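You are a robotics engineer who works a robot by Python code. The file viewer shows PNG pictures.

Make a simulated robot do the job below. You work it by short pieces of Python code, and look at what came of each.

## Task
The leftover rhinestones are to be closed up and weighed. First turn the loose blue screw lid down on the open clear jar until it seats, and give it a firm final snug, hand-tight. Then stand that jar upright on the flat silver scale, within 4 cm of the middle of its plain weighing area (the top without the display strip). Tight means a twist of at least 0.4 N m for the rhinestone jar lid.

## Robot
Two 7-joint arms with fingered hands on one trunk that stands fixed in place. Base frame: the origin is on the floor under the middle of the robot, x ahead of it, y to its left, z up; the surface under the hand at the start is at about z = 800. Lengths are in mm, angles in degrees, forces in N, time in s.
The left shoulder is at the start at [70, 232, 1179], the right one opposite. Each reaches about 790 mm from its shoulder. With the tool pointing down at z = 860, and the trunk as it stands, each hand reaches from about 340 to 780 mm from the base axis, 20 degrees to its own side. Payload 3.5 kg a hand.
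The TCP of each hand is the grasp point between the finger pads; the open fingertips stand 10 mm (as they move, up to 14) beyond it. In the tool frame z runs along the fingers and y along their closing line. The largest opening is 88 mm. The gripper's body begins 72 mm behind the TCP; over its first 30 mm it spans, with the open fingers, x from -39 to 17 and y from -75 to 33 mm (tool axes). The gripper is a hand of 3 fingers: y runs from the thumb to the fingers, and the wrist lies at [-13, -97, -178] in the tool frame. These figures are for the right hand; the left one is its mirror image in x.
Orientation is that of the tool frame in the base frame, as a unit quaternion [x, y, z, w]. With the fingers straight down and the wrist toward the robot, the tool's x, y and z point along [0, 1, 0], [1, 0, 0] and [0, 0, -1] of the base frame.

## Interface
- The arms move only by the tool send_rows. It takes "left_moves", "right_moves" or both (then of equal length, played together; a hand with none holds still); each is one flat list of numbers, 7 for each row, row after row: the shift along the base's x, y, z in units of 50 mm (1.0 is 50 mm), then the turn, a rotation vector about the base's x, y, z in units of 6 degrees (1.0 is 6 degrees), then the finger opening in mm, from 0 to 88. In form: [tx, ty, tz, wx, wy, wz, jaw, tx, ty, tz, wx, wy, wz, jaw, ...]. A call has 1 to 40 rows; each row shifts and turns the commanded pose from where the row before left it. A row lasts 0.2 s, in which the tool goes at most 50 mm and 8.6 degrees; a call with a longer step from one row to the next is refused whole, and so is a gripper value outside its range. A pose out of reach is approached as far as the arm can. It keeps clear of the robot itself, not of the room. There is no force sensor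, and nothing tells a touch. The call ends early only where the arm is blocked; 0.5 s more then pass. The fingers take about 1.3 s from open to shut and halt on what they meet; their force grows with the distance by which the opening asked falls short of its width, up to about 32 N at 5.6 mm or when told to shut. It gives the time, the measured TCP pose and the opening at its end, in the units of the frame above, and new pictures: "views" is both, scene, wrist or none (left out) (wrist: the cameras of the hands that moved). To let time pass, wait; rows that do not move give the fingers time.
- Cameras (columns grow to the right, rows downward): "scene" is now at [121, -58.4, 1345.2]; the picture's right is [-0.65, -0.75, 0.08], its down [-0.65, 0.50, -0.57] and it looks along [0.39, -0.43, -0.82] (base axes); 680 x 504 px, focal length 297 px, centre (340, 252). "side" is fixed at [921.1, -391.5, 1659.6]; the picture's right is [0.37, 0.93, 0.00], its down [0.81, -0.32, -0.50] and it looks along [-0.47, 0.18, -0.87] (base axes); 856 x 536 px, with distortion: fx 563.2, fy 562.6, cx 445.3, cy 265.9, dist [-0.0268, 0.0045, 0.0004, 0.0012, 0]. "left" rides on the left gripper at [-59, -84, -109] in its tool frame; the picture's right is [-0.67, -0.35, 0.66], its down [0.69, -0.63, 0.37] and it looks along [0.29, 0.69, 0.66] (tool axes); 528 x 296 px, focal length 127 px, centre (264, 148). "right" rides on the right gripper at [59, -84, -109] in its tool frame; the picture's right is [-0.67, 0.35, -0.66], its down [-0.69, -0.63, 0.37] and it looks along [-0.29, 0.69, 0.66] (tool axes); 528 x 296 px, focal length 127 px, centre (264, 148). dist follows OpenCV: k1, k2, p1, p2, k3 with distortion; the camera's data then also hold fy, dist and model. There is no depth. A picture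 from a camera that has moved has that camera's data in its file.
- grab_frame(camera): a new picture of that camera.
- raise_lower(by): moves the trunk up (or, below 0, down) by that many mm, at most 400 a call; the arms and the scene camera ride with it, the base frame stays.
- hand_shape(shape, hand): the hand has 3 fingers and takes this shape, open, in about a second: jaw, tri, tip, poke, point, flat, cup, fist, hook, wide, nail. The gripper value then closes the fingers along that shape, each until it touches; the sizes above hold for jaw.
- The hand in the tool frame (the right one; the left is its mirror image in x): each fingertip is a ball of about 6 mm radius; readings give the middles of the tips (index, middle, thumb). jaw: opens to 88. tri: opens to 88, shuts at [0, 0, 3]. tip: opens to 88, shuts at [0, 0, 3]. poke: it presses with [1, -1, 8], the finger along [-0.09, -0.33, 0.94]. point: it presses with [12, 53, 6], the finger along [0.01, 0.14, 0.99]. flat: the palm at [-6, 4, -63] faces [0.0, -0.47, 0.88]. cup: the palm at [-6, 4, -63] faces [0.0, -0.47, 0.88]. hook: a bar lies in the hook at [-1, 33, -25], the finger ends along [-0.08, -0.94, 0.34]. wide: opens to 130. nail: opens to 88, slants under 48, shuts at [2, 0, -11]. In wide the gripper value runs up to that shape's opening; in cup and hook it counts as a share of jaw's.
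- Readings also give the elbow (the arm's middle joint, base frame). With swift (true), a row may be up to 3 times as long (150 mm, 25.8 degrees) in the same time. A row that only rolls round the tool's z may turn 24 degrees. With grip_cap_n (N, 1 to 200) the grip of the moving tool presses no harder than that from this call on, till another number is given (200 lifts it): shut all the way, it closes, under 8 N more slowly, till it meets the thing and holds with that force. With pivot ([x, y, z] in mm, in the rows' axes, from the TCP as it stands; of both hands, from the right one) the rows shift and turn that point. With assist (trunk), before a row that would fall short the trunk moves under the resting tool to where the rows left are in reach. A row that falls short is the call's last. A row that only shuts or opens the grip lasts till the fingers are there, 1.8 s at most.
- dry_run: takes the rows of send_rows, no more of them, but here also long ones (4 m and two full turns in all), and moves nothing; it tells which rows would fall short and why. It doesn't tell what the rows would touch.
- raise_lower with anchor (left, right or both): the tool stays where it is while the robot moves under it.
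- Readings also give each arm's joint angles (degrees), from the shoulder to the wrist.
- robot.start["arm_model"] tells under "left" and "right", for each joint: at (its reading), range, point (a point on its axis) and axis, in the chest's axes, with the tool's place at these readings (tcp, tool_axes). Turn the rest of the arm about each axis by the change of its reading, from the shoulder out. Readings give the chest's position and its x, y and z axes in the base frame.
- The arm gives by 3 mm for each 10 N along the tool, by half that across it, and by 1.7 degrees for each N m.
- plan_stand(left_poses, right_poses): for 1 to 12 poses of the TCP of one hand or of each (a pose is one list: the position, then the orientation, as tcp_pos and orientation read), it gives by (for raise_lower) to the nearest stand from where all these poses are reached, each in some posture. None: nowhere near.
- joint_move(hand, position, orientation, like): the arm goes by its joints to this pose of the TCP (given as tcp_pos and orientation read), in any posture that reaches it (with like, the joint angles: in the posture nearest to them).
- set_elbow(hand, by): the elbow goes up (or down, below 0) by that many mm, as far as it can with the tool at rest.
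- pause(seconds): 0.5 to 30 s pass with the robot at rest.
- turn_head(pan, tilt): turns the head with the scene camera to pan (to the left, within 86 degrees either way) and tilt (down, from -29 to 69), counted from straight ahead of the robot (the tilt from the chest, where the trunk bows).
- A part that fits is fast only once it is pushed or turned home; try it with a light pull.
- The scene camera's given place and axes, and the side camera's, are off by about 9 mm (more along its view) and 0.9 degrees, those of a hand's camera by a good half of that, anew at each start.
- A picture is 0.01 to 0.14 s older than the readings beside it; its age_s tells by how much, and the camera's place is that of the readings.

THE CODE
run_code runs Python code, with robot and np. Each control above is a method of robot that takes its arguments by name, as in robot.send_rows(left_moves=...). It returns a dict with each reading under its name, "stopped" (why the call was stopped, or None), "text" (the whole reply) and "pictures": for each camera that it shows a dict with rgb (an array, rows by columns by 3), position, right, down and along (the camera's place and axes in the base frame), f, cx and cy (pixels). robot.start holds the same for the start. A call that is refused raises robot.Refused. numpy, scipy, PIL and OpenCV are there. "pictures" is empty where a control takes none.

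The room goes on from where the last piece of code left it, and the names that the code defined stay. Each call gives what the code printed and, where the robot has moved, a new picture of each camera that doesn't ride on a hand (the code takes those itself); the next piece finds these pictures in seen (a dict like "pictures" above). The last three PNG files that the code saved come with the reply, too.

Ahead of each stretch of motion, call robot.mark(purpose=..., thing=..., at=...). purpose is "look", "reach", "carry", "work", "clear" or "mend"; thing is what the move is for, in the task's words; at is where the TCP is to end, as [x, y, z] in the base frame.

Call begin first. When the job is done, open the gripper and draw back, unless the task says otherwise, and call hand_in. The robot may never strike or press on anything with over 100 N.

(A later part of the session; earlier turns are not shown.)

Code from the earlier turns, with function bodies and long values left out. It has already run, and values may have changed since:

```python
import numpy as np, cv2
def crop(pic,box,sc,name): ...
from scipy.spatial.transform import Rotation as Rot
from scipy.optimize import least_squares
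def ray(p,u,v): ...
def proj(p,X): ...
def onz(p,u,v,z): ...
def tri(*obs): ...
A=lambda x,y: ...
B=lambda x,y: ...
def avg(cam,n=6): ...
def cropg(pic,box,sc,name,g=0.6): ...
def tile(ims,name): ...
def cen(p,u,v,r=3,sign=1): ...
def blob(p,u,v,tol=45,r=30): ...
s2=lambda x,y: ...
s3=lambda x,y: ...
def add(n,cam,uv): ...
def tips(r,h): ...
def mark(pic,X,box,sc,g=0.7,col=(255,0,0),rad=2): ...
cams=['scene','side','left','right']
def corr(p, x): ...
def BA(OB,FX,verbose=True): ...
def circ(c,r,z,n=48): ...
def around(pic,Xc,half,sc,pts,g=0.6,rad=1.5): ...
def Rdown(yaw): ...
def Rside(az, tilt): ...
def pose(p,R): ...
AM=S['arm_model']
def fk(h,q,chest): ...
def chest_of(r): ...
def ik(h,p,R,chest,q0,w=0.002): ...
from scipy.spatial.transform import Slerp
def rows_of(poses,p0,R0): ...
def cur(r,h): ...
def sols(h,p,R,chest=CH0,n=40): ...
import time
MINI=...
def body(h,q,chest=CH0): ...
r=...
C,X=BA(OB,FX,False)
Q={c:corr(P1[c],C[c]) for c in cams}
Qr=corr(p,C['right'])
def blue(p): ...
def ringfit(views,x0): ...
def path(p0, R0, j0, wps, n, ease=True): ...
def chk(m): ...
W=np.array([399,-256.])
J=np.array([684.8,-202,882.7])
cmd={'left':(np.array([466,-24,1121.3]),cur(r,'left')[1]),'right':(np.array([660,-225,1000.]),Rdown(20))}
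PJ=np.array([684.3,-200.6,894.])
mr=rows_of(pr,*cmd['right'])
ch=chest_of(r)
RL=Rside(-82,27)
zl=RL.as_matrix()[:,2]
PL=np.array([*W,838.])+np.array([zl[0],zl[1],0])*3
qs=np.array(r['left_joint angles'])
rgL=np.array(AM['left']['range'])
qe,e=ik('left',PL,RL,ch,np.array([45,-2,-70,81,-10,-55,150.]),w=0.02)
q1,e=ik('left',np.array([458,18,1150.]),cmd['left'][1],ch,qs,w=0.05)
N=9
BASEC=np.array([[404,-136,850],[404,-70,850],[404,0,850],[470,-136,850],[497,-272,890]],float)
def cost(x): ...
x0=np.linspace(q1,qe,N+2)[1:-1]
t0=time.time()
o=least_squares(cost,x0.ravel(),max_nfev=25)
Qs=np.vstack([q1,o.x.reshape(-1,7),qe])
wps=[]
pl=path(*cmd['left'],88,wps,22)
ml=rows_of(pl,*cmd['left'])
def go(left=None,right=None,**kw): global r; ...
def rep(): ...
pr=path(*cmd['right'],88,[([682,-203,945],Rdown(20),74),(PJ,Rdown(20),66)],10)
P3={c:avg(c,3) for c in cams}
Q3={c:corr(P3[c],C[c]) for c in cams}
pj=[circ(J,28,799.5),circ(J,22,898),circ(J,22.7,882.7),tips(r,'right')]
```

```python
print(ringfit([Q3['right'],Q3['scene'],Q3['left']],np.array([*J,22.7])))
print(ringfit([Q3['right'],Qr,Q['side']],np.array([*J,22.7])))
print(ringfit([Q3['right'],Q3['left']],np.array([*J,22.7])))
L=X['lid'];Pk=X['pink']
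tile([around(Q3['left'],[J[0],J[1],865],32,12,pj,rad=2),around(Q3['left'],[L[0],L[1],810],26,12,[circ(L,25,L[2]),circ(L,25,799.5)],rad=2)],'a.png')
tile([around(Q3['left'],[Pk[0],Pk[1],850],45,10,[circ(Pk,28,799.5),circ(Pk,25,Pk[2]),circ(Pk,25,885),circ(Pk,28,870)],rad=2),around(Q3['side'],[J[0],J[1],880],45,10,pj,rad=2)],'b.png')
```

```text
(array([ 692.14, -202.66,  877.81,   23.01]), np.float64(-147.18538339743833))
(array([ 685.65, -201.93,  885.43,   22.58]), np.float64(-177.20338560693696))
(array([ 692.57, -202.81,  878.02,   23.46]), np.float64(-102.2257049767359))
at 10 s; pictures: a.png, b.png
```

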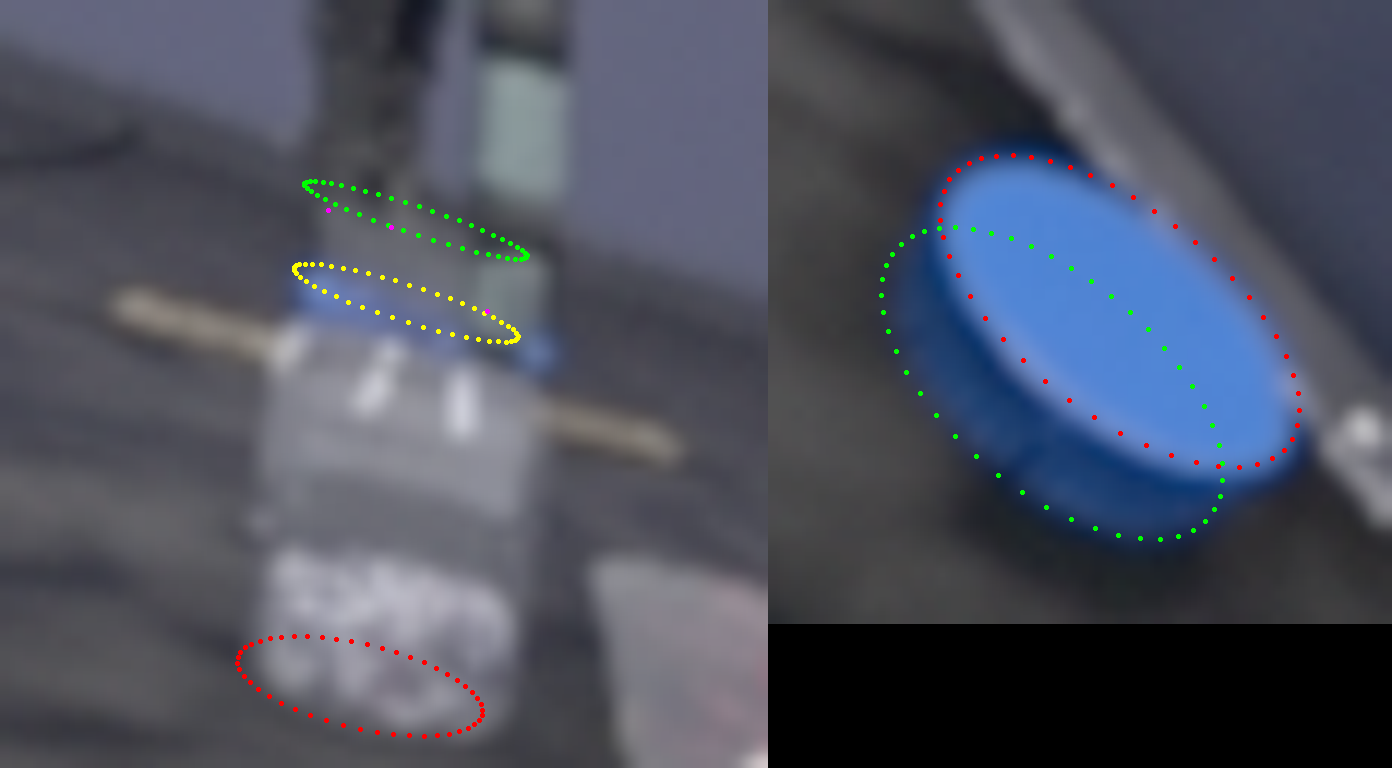

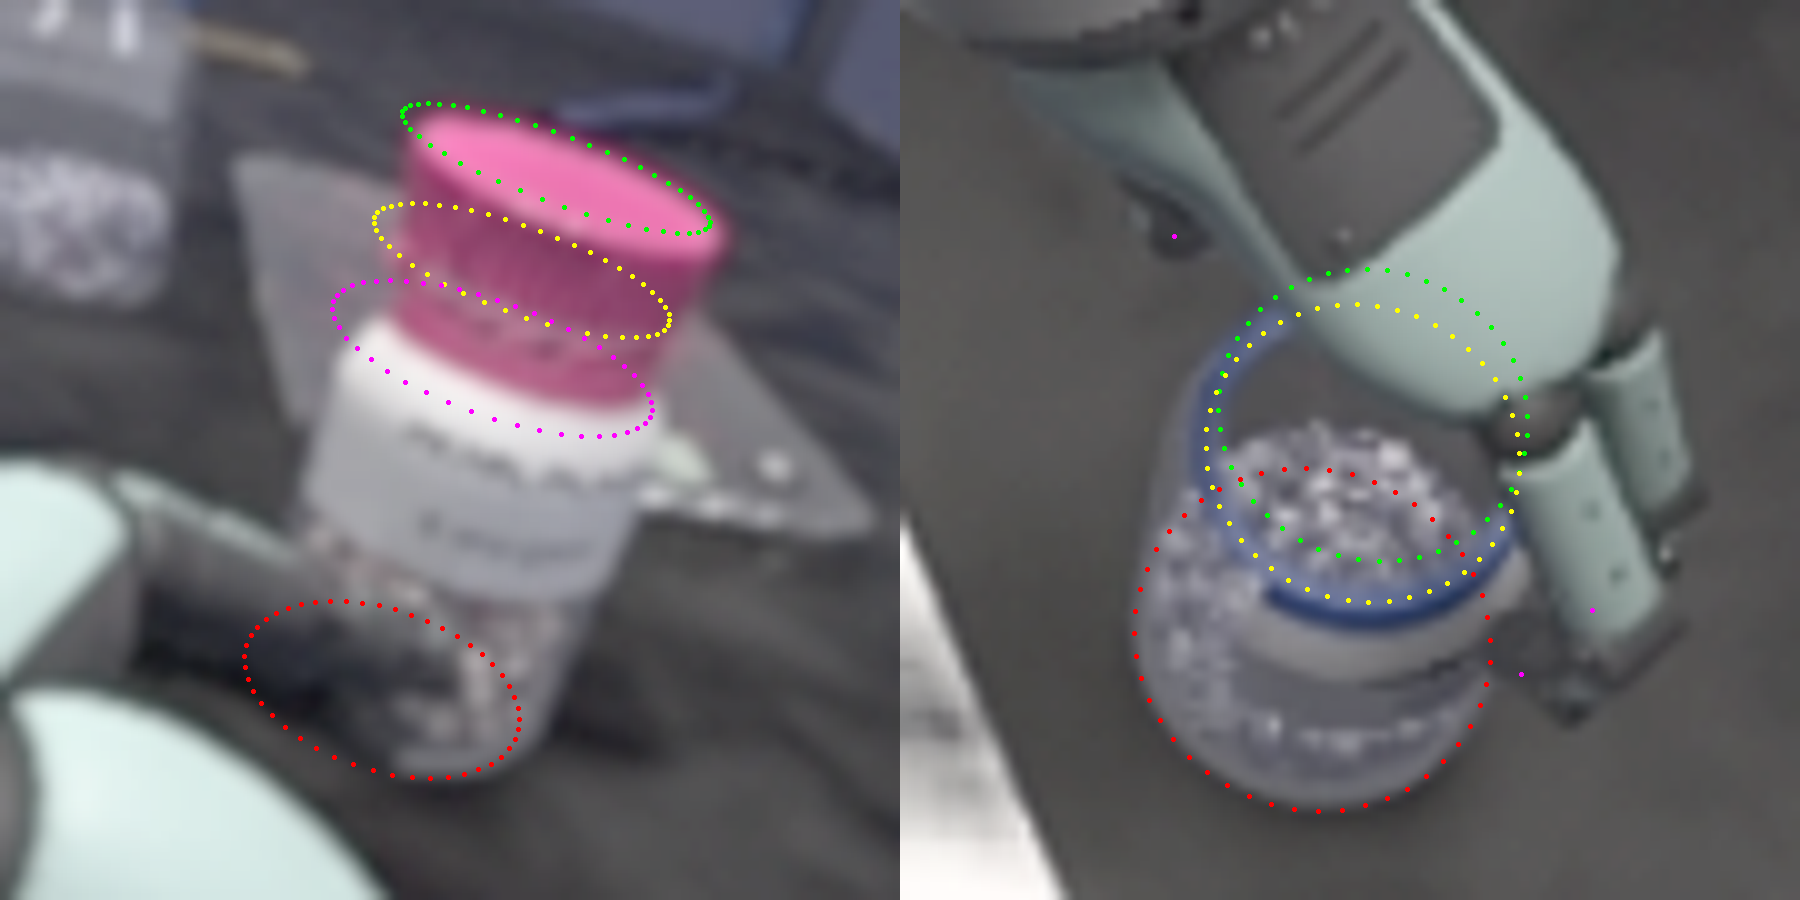

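```python
robot.mark(purpose='reach',thing='open clear jar',at=[float(v) for v in PJ])
go(right=[(PJ,Rdown(20),0)],grip_cap_n=16)
P4={c:avg(c,3) for c in cams}
Q4={c:corr(P4[c],C[c]) for c in cams}
pj=[circ(J,28,799.5),circ(J,22,898),circ(J,22.7,882.7),tips(r,'right')]
tile([around(Q4['right'],[J[0],J[1],880],60,7,pj,rad=2),around(Q4['left'],[J[0],J[1],870],35,12,pj,rad=2)],'a.png')
```

```text
t 11.6 stopped None
left [ 400.3 -258.9  838.2] dpos [ 0.93 -0.25  0.2 ] drot [ 0.2  -0.09  0.05] gap 87.7 [[-5.2, 49.0, 1.8], [8.5, 50.3, 2.7], [1.1, -50.4, 1.4]] [47.2, -1.3, -73.7, 83.0, -7.8, -58.1, 156.3]
right [ 685.6 -202.   893.1] dpos [ 1.3 -1.4 -0.9] drot [-0.12  0.23  0.36] gap 35.7 [[5.8, 22.2, 3.1], [-8.6, 23.0, 3.0], [-0.3, -26.0, 1.8]] [71.2, 42.7, -56.1, 61.2, 83.1, -60.7, 28.2]
at 12 s; pictures: scene, side, a.png
```

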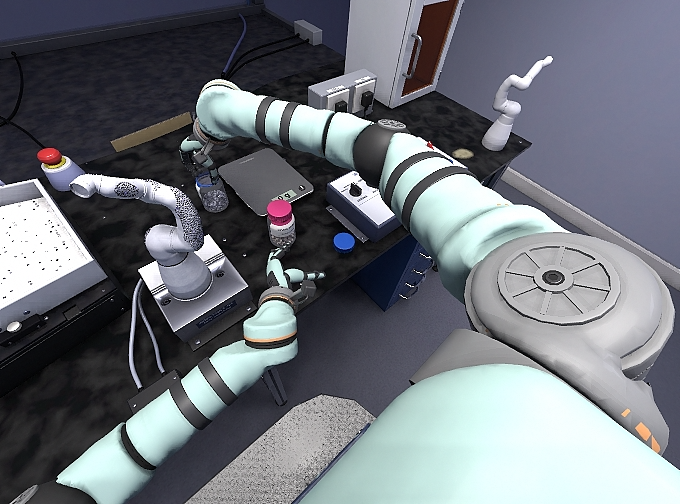

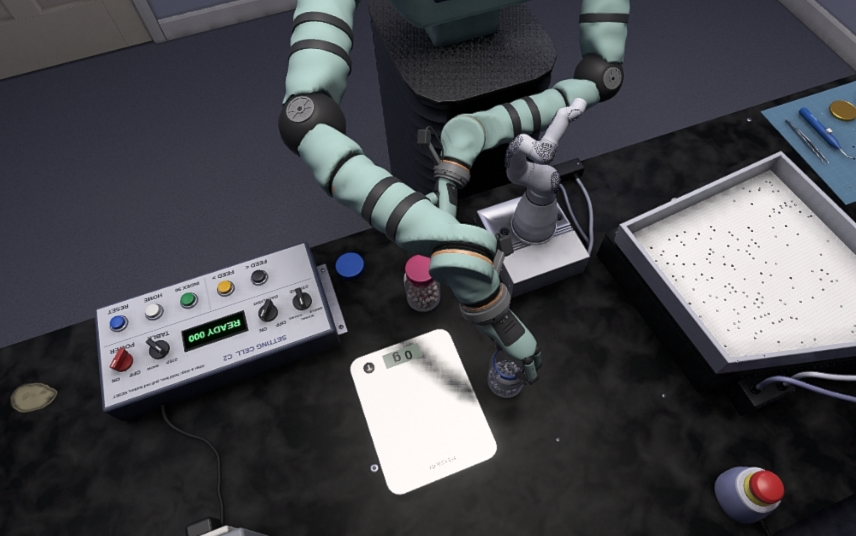

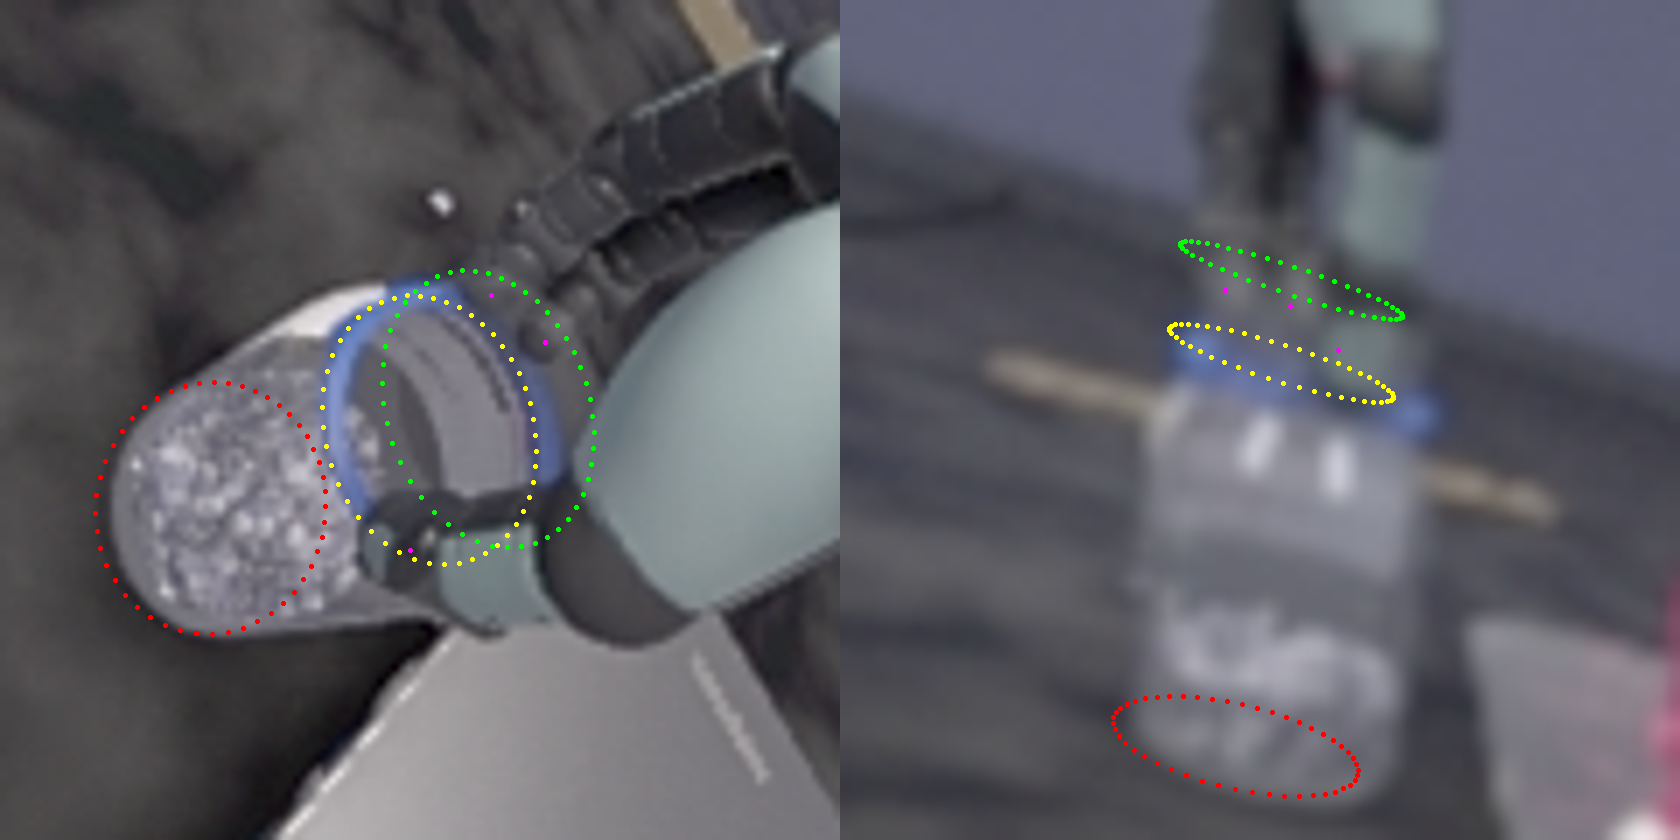

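```python
PW=np.array([398.5,-255.7,893.5]);RW=Rdown(40)
pr=path(*cmd['right'],0,[([683,-202,935],Rdown(20),0),([645,-212,1000],Rdown(25),0),([540,-232,1022],Rdown(35),0),([440,-251,1022],RW,0),([401,-255.5,990],RW,0),([398.5,-255.7,950],RW,0),([398.5,-255.7,905],RW,0)],22)
pr+=[([398.5,-255.7,899],RW,0),([398.5,-255.7,895.5],RW,0),(PW,RW,0)]
m=rows_of(pr,*cmd['right']);t=robot.dry_run(right_moves=m)['text'];print(chk(m),t)
if t.startswith('every'):
    robot.mark(purpose='carry',thing='open clear jar',at=[float(v) for v in PW])
    go(right=pr);print(r['text'][-520:])
    P5={c:avg(c,3) for c in cams};Q5={c:corr(P5[c],C[c]) for c in cams}
    JW=np.array([398.7,-258.1,882.7])
    pj=[circ(JW,28,799.5),circ(JW,20,898),circ(JW,22.7,882.7),np.vstack([tips(r,'right'),tips(r,'left')])]
    tile([around(Q5['right'],[*JW[:2],870],60,7,pj,rad=2),around(Q5['left'],[*JW[:2],850],70,6,pj,rad=2)],'a.png')
    tile([around(Q5['scene'],[*JW[:2],850],50,8,pj,rad=2),around(Q5['side'],[*JW[:2],850],50,8,pj,rad=2)],'b.png')
```

```text
(25, np.float64(25.8), np.float64(2.1)) every row is in reach
right fingertips at the last pose, as now bent (base frame): [[412.0, -238.0, 890.0], [422.0, -248.0, 890.0], [379.0, -272.0, 891.0]]
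t 17.1 stopped None
left [ 399.3 -258.5  837.7] dpos [-0.07  0.15 -0.3 ] drot [ 0.2  -0.09  0.05] gap 87.7 [[-5.2, 49.0, 1.8], [8.5, 50.3, 2.7], [1.1, -50.4, 1.4]] [47.0, -1.2, -73.7, 82.7, -8.1, -57.6, 156.5]
right [ 397.5 -256.8  894.4] dpos [-1.  -1.1  0.9] drot [0.05 0.1  0.2 ] gap 34.4 [[5.8, 22.2, 3.1], [-8.6, 23.0, 3.0], [-0.2, -25.2, 1.6]] [37.0, 89.7, -47.4, 131.3, 77.2, -45.1, 32.2]
entation: [0.421, 0.907, 0.0, -0.001]
right_finger_gap: 34.4
right_shape: jaw
right_fingertips: [[5.8, 22.2, 3.1], [-8.6, 23.0, 3.0], [-0.2, -25.2, 1.6]]
right_joint angles: [37.0, 89.7, -47.4, 131.3, 77.2, -45.1, 32.2]
right_elbow: [141.2, -528.4, 1156.5]
right joints allow a turn about the tool's z of: [80.0, -270.0]
trunk travel left (down, up): [-236.0, 219.0]
chest position: [10.7, -3.1, 1160.5]
chest axes: [[0.9917, 0.0002, -0.1284], [0.0, 1.0, 0.0019], [0.1284, -0.0019, 0.9917]]
head pan, tilt: [-41.1, 49.2]
at 17 s; pictures: scene, side, a.png, b.png
```

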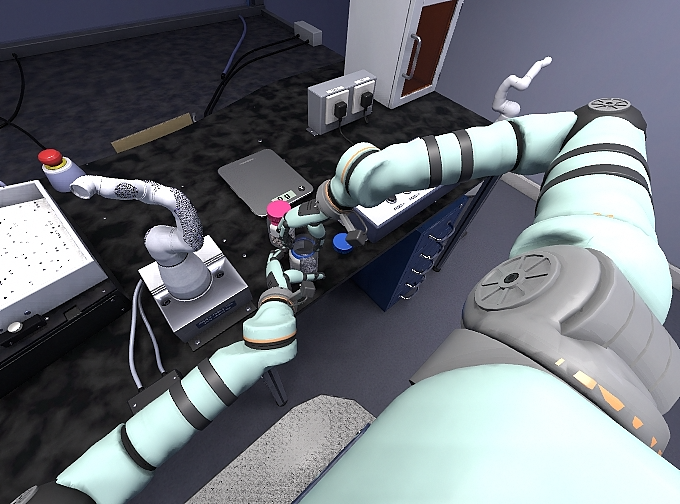

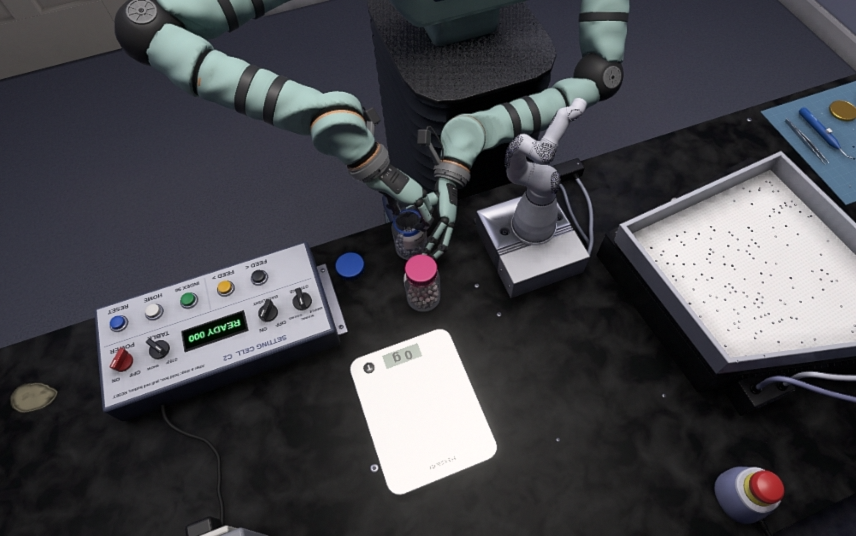

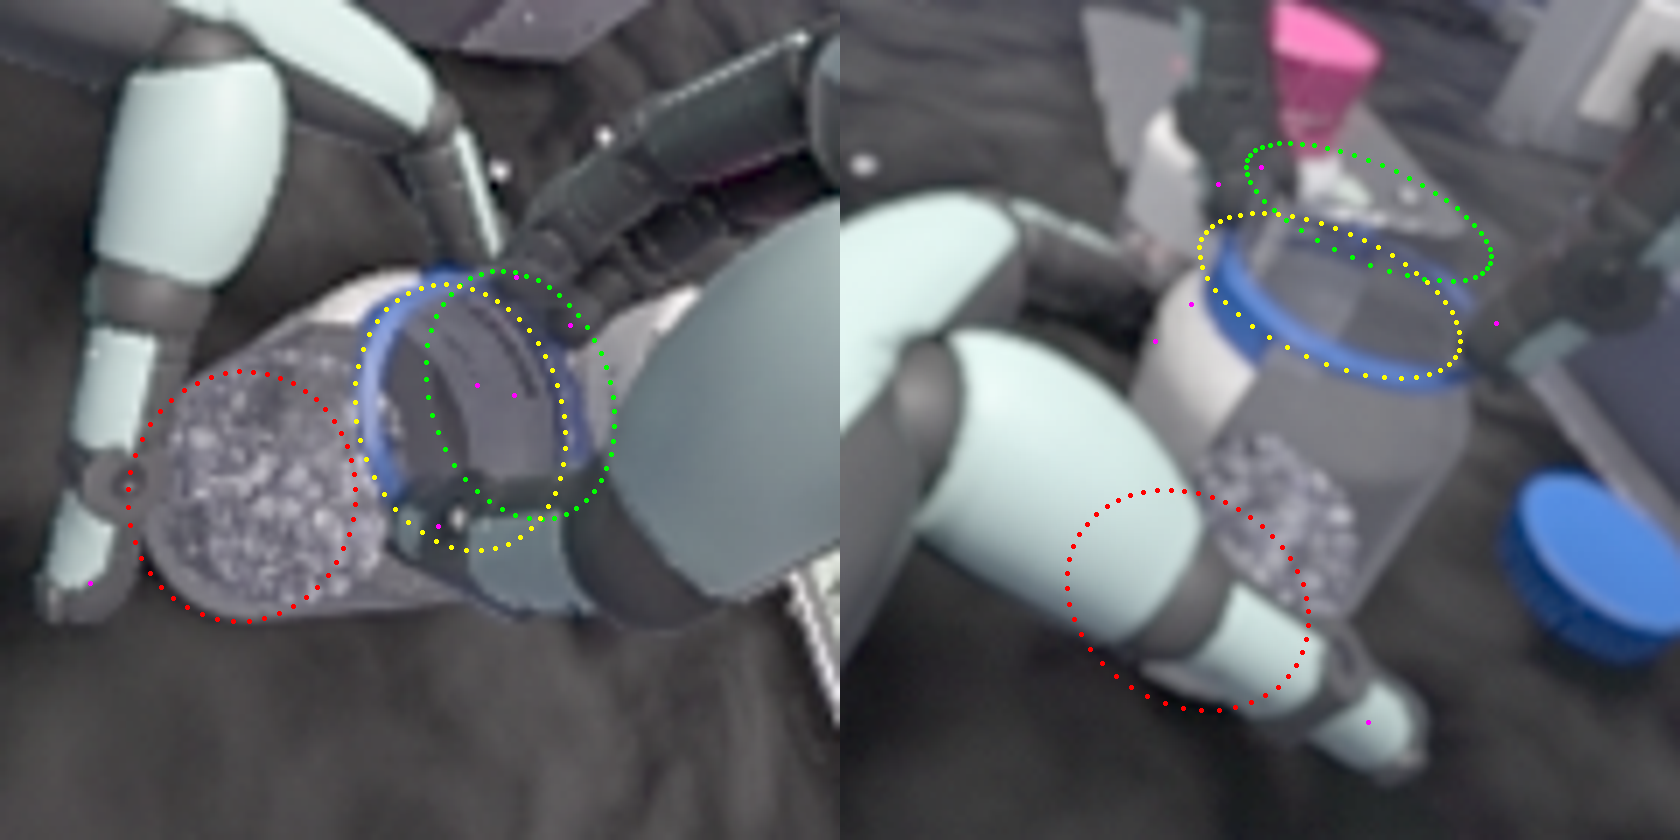

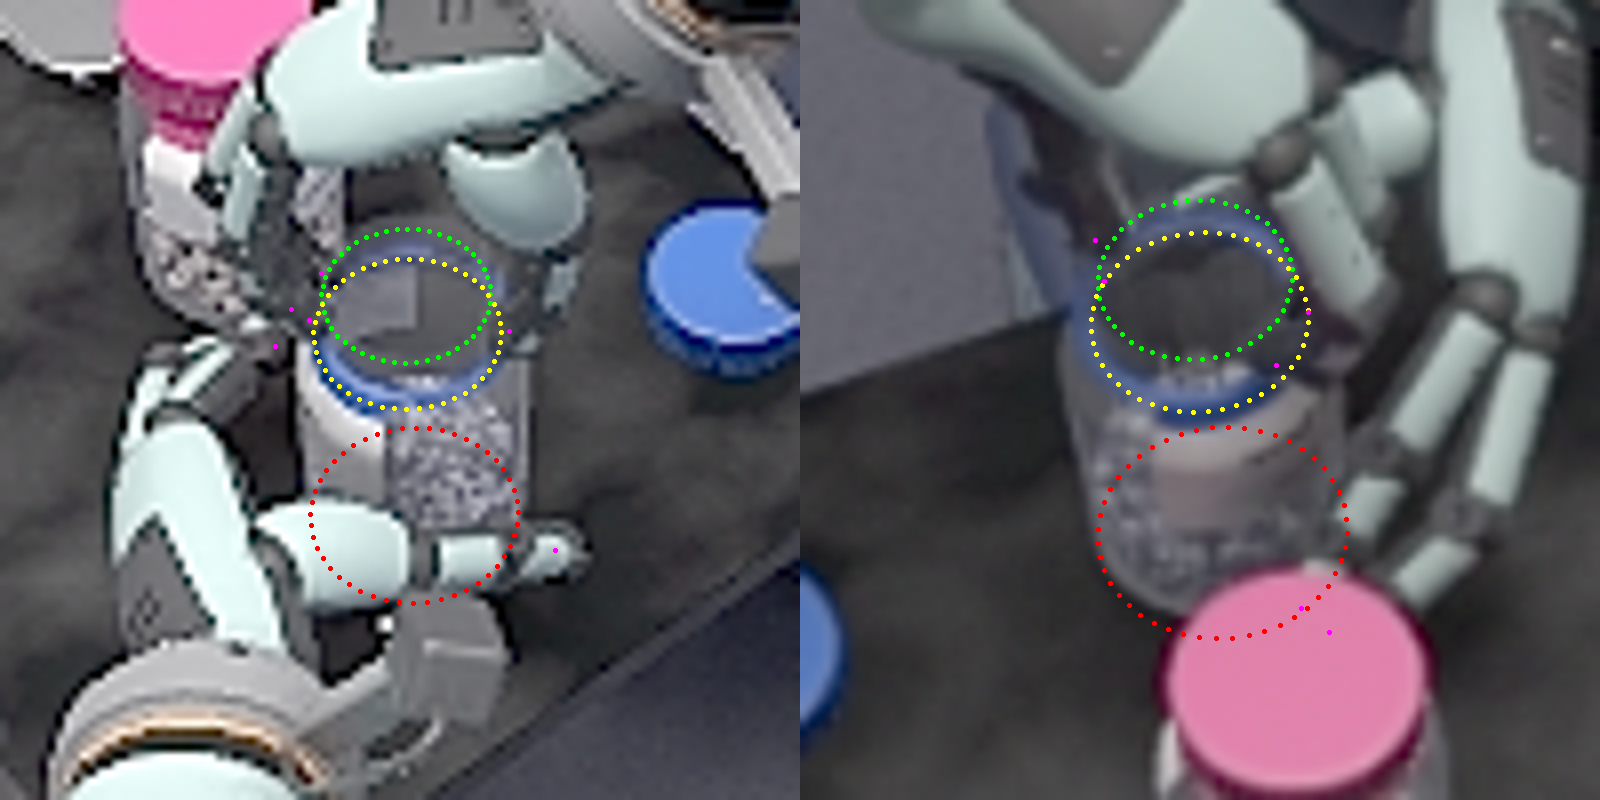

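```python
x0=np.array([*JW,22.7])
for vs in [('scene','side'),('scene','side','left'),('left','right'),('left','side'),('right','side'),cams]:
    print(vs,ringfit([Q5[c] for c in vs],x0))
print('before',ringfit([Q4['scene'],Q4['side']],np.array([*J,22.7])),ringfit([Q3['scene'],Q3['side']],np.array([*J,22.7])))
for c in ['scene','side']:
    for n in ['s1','s2','s4','s5']:
        uv=proj(Q5[c],X[n])[0];print(c,n,np.array(cen(Q5[c],*uv))-uv)
tile([around(Q5['left'],[*JW[:2],850],60,7,[],g=.5),around(Q5['side'],[*JW[:2],850],35,12,[],g=.5)],'a.png')
tile([around(Q5['right'],[J[0]*0+JW[0],JW[1],850],50,8,[],g=.5),around(Q4['right'],[J[0],J[1],850],50,8,[],g=.5)],'b.png')
```

```text
('scene', 'side') (array([ 397.84, -259.15,  885.82,   22.72]), np.float64(-76.84371493840219))
('scene', 'side', 'left') (array([ 396.94, -260.05,  884.27,   21.92]), np.float64(-125.99624646742765))
('left', 'right') (array([ 396.17, -258.42,  884.89,   20.76]), np.float64(-88.51762637723067))
('left', 'side') (array([ 396.14, -260.37,  884.2 ,   21.63]), np.float64(-85.70922918281016))
('right', 'side') (array([ 398.14, -258.93,  886.16,   22.67]), np.float64(-74.53832391949416))
['scene', 'side', 'left', 'right'] (array([ 397.67, -259.22,  884.76,   22.21]), np.float64(-162.6106289472985))
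before (array([ 683.14, -203.07,  881.42,   22.4 ]), np.float64(-58.1633145347177)) (array([ 685.07, -201.91,  882.13,   22.56]), np.float64(-75.36863896899385))
scene s1 [0.18 0.04]
scene s2 [0.36 0.18]
scene s4 [-0.19  0.2 ]
scene s5 [0.2  0.18]
side s1 [0.03 0.11]
side s2 [ 0.04 -0.15]
side s4 [-0.02 -0.07]
side s5 [ 0.16 -0.07]
at 17 s; pictures: a.png, b.png
```

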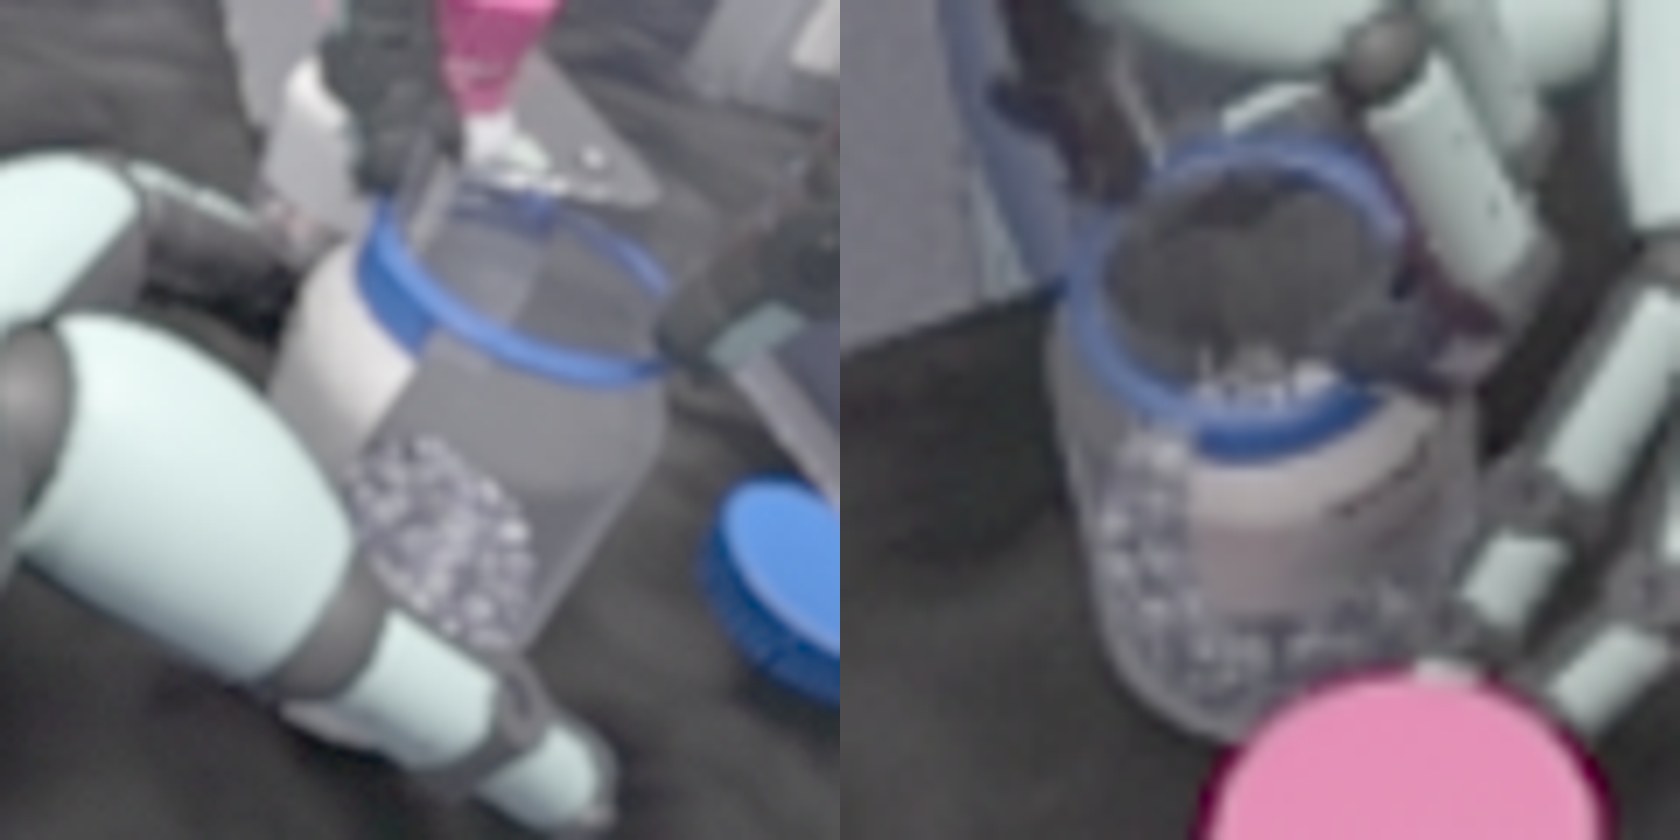

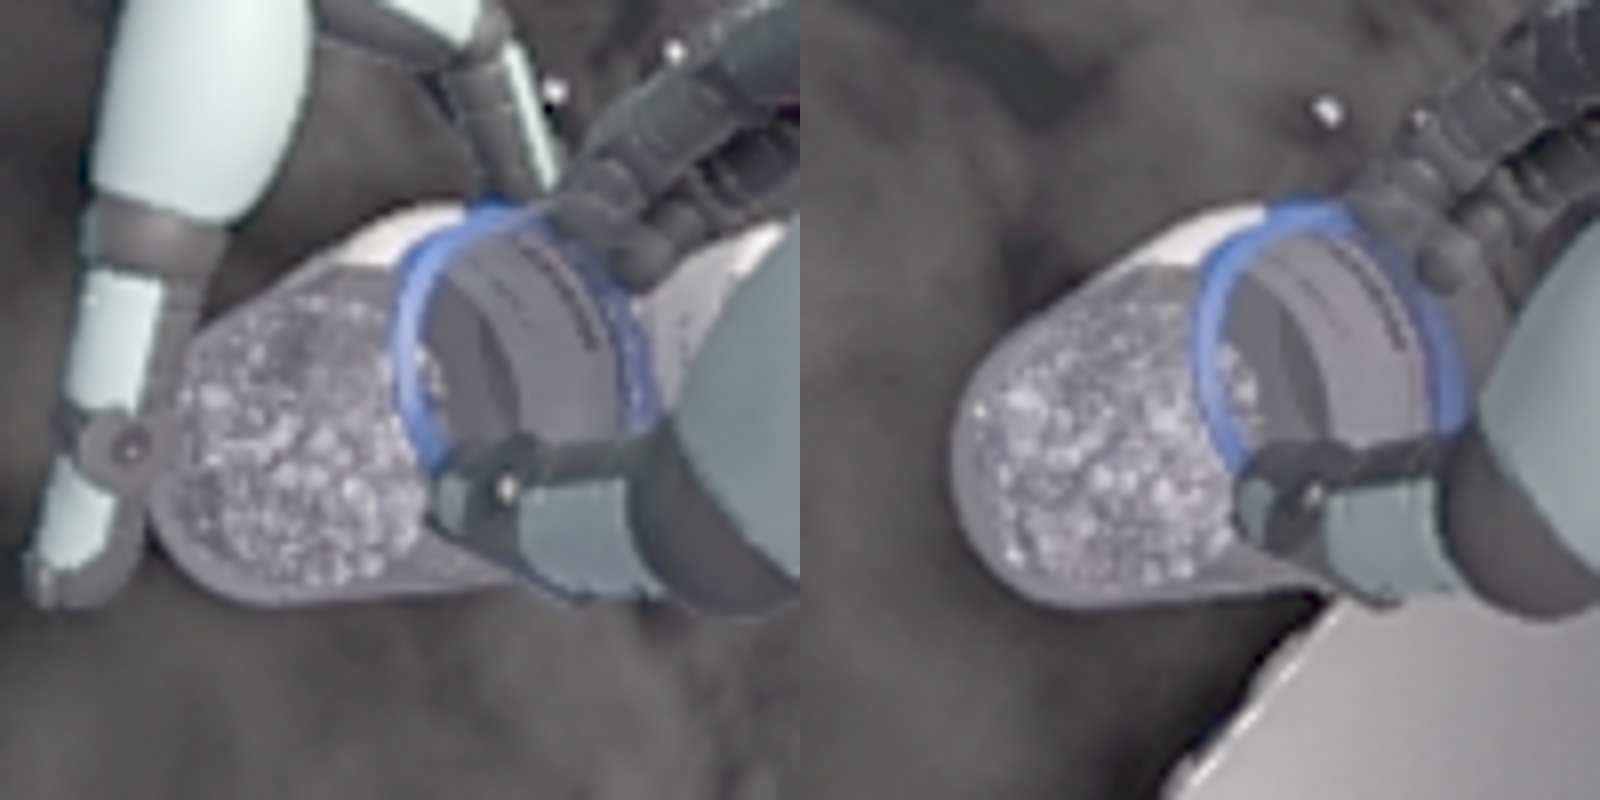

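```python
PW2=PW+[0,0,-3]
PL2=PL+np.array([zl[0],zl[1],0])*2+[-0.7,0,0]
PLID=np.array([400.0,-369.3,810.8]);RLID=Rdown(25)
pr=path(PW2,RW,62,[([398.5,-257,915],RW,66),([399,-290,932],Rdown(37),68),([400,-350,905],Rdown(28),68),([400,-369,855],RLID,68),(PLID,RLID,66)],13)
pl=[(PL2,RL,j) for j in [76,66,58,50,40,0]]
t=robot.dry_run(right_moves=rows_of([(PW2,RW,62)]+pr,*cmd['right']))['text'];print(t,chk(rows_of(pr,PW2,RW)))
if t.startswith('every'):
    robot.mark(purpose='carry',thing='open clear jar',at=[float(v) for v in PW2])
    go(right=[(PW2,RW,0),(PW2,RW,0),(PW2,RW,62)])
    robot.mark(purpose='reach',thing='blue screw lid (left hand holds the jar)',at=[float(v) for v in PLID])
    go(pl,pr,grip_cap_n=200)
    P6={c:avg(c,3) for c in cams};Q6={c:corr(P6[c],C[c]) for c in cams}
    for vs in [('scene','side'),('scene','side','left'),('left','side')]: print(vs,ringfit([Q6[c] for c in vs],x0))
    pj=[circ(JW,28,799.5),circ(JW,20,898),circ(JW,22.7,882.7),np.vstack([tips(r,'right'),tips(r,'left')]),circ(L,25,L[2]),circ(L,25,799.5)]
    tile([around(Q6['right'],L,55,7,pj,rad=2),around(Q6['left'],[*JW[:2],850],80,6,pj,rad=2)],'a.png')
    tile([around(Q6['scene'],[398,-300,850],50,8,pj,rad=2),around(Q6['side'],[398,-300,850],65,6,pj,rad=2)],'b.png')
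```

```text
every row is in reach
right fingertips at the last pose, as now bent (base frame): [[418.0, -355.0, 808.0], [425.0, -368.0, 808.0], [377.0, -380.0, 809.0]] (13, np.float64(22.9), np.float64(2.8))
t 19.1 stopped None
left [ 399.2 -258.5  837.7] dpos [-0.17  0.15 -0.3 ] drot [ 0.2  -0.09  0.05] gap 87.7 [[-5.2, 49.0, 1.8], [8.5, 50.3, 2.7], [1.1, -50.4, 1.4]] [47.0, -1.2, -73.7, 82.7, -8.1, -57.6, 156.5]
right [ 396.2 -257.4  891.2] dpos [-2.3 -1.7  0.7] drot [0.05 0.1  0.2 ] gap 60.6 [[4.5, 37.2, 2.7], [-10.0, 36.3, 3.0], [-0.1, -37.7, 2.4]] [36.6, 89.2, -47.6, 131.0, 76.3, -44.9, 32.3]
t 22.1 stopped None
left [ 398.  -260.1  837.7] dpos [-0.92  0.31 -0.3 ] drot [ 0.2  -0.01  0.19] gap 43.2 [[-5.6, 31.7, 3.4], [9.1, 33.4, 2.3], [0.3, -29.1, 1.5]] [47.1, -1.4, -73.7, 82.6, -8.1, -57.6, 156.5]
right [ 399.8 -367.9  810. ] dpos [-0.2  1.4 -0.8] drot [0.16 0.04 0.16] gap 65.5 [[5.5, 39.1, 2.6], [-10.3, 40.3, 3.4], [-0.3, -40.3, 2.0]] [22.1, 92.1, -49.8, 116.6, 62.0, -24.9, 32.9]
('scene', 'side') (array([ 398.5 , -254.7 ,  883.72,   22.89]), np.float64(-140.1391065454053))
('scene', 'side', 'left') (array([ 397.39, -256.14,  882.2 ,   22.58]), np.float64(-213.19527701442468))
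('left', 'side') (array([ 396.21, -256.52,  882.19,   22.1 ]), np.float64(-151.30052125775705))
at 22 s; pictures: scene, side, a.png, b.png
```

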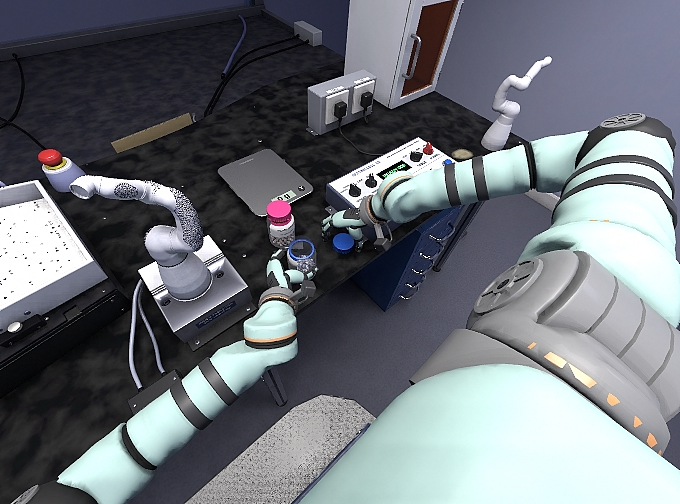

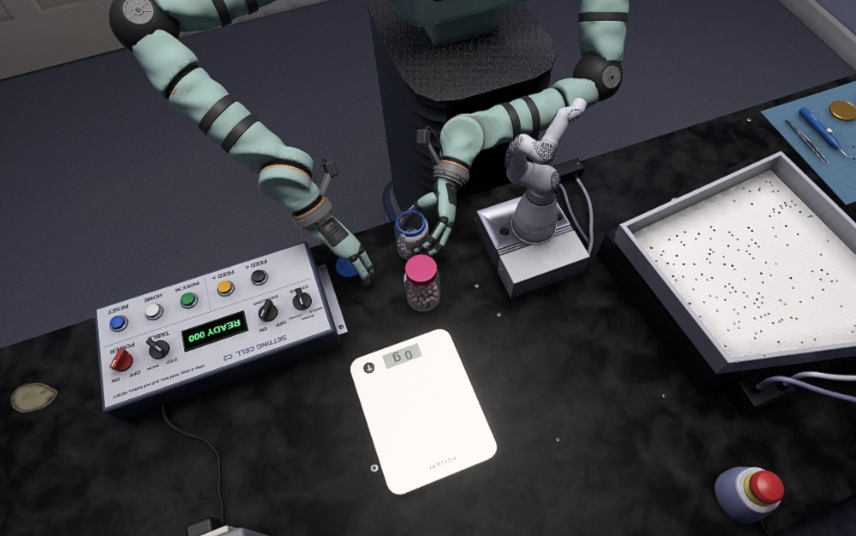

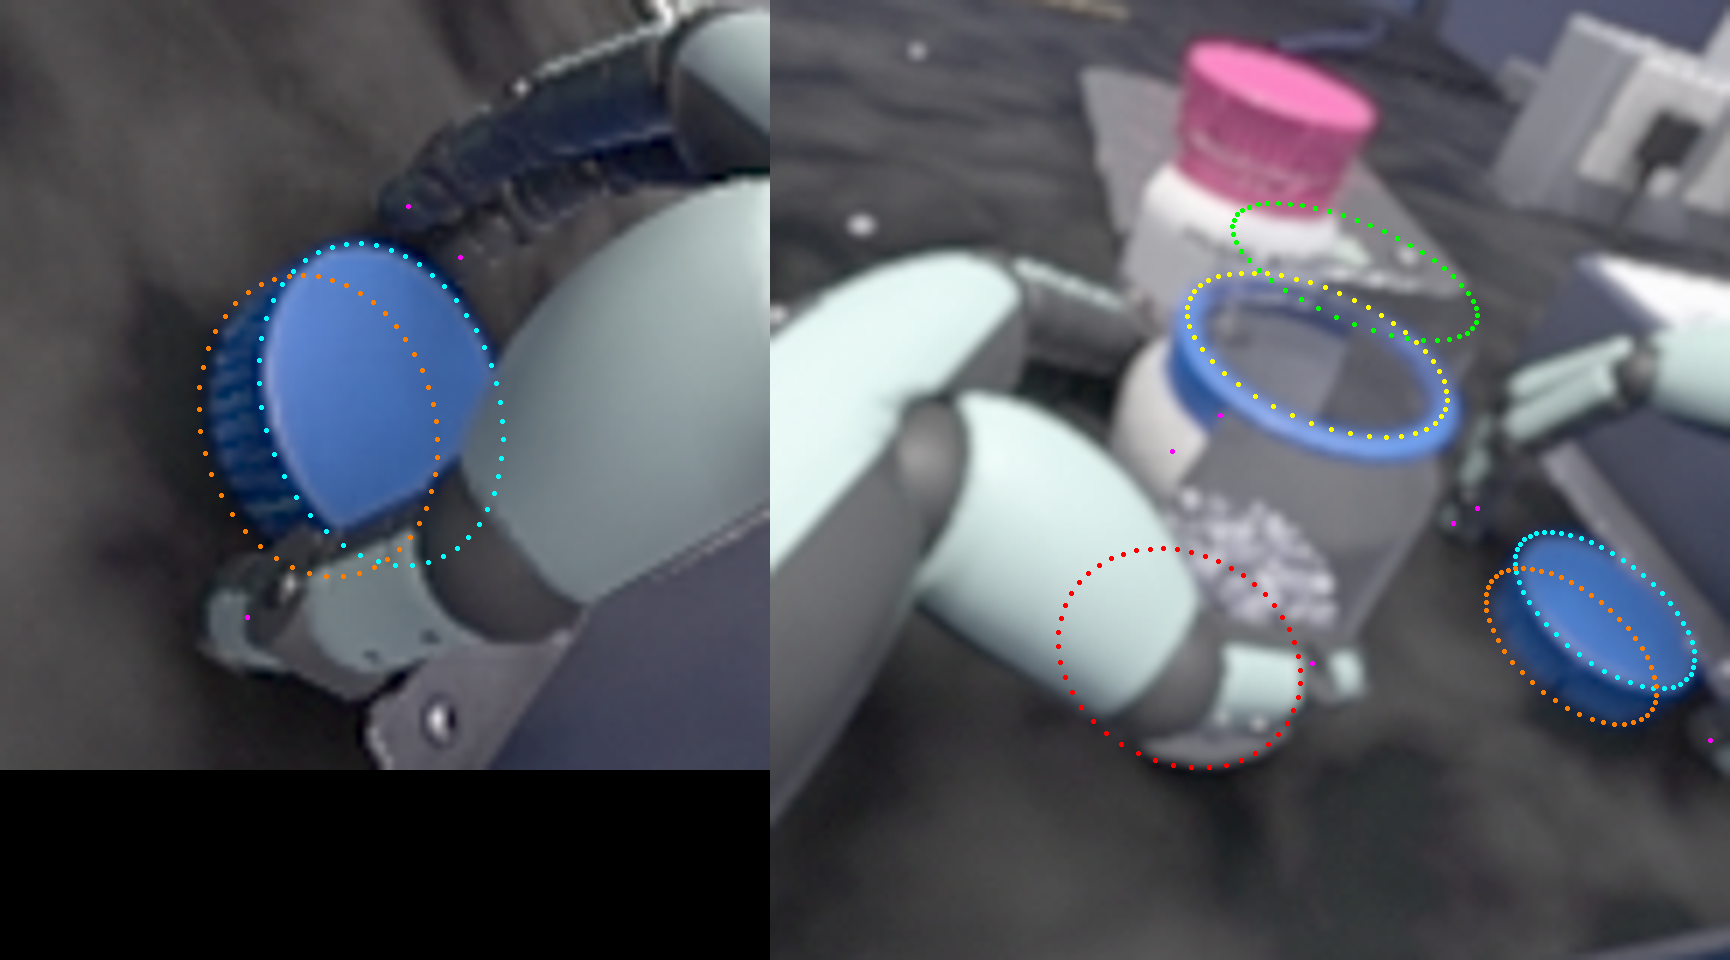

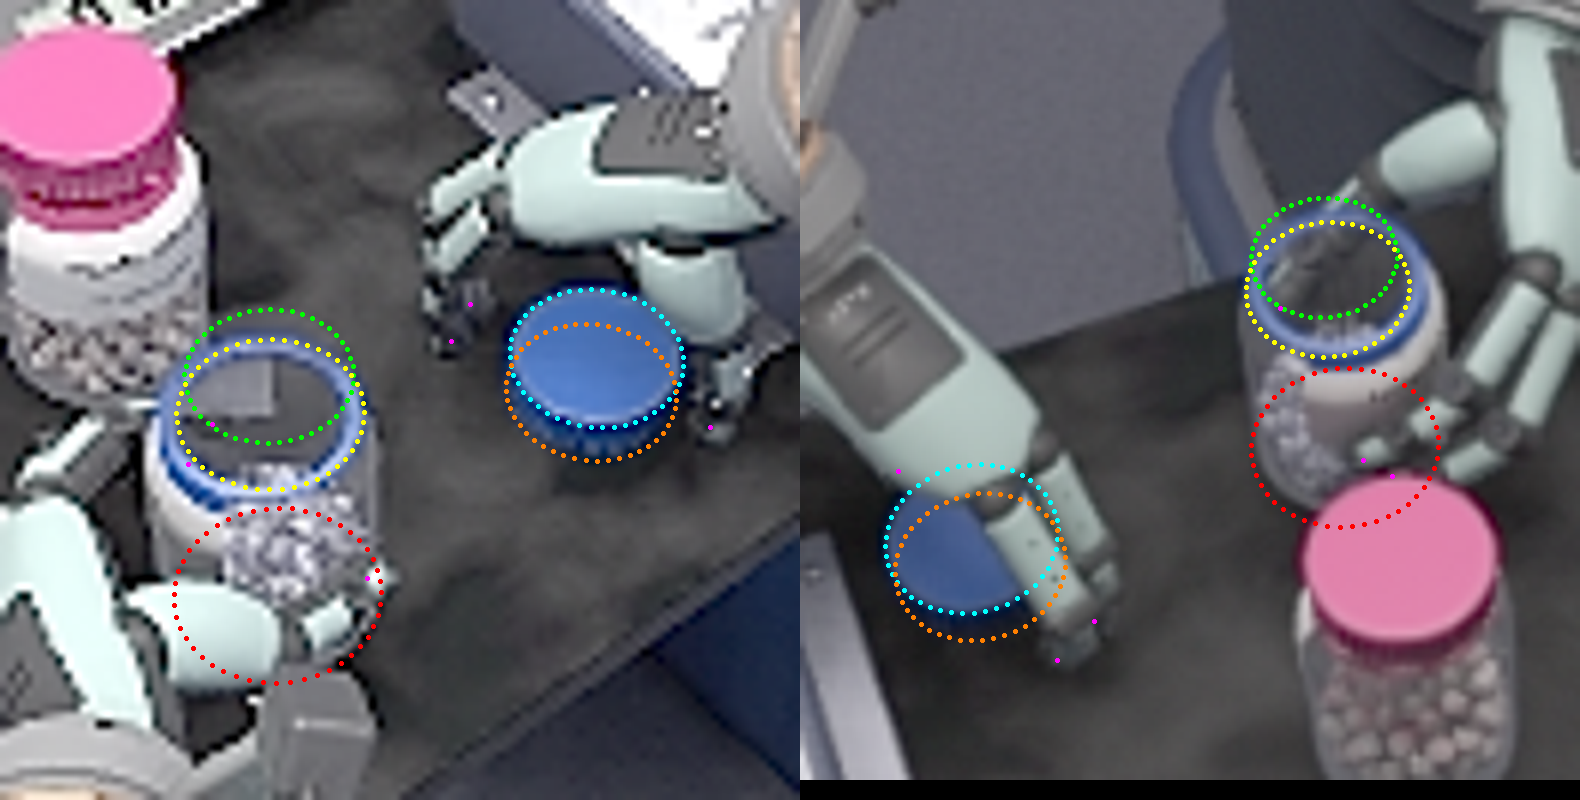

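```python
def cyl(c,ax=(0,0,1),prof=((27,-83),(28.5,-78),(28.5,-50),(28.5,-20))):
    ax=np.array(ax,float);ax/=np.linalg.norm(ax);R=Rot.align_vectors([ax],[[0,0,1]])[0]
    return [R.apply(circ((0,0),rr,z,40))+np.array(c) for rr,z in prof]
J2=np.array([398.2,-255,883.2])
pj=[np.vstack(cyl(J2)),circ(J2,22.7,J2[2])];pj0=[np.vstack(cyl(J)),circ(J,22.7,J[2])]
tile([around(Q6['side'],[*J2[:2],845],32,13,pj,g=.5),around(Q['side'],[*J[:2],845],36,12,pj0,g=.5)],'a.png')
tile([around(Q6['scene'],[*J2[:2],845],28,14,pj,g=.5),around(Q['scene'],[*J[:2],845],26,15,pj0,g=.5)],'b.png')
tile([around(Q6['left'],[*J2[:2],845],55,9,pj,g=.5),cropg(Q6['right'],(0,0,250,220),4,None,.5)],'c.png')
```

```text
at 22 s; pictures: a.png, b.png, c.png
```

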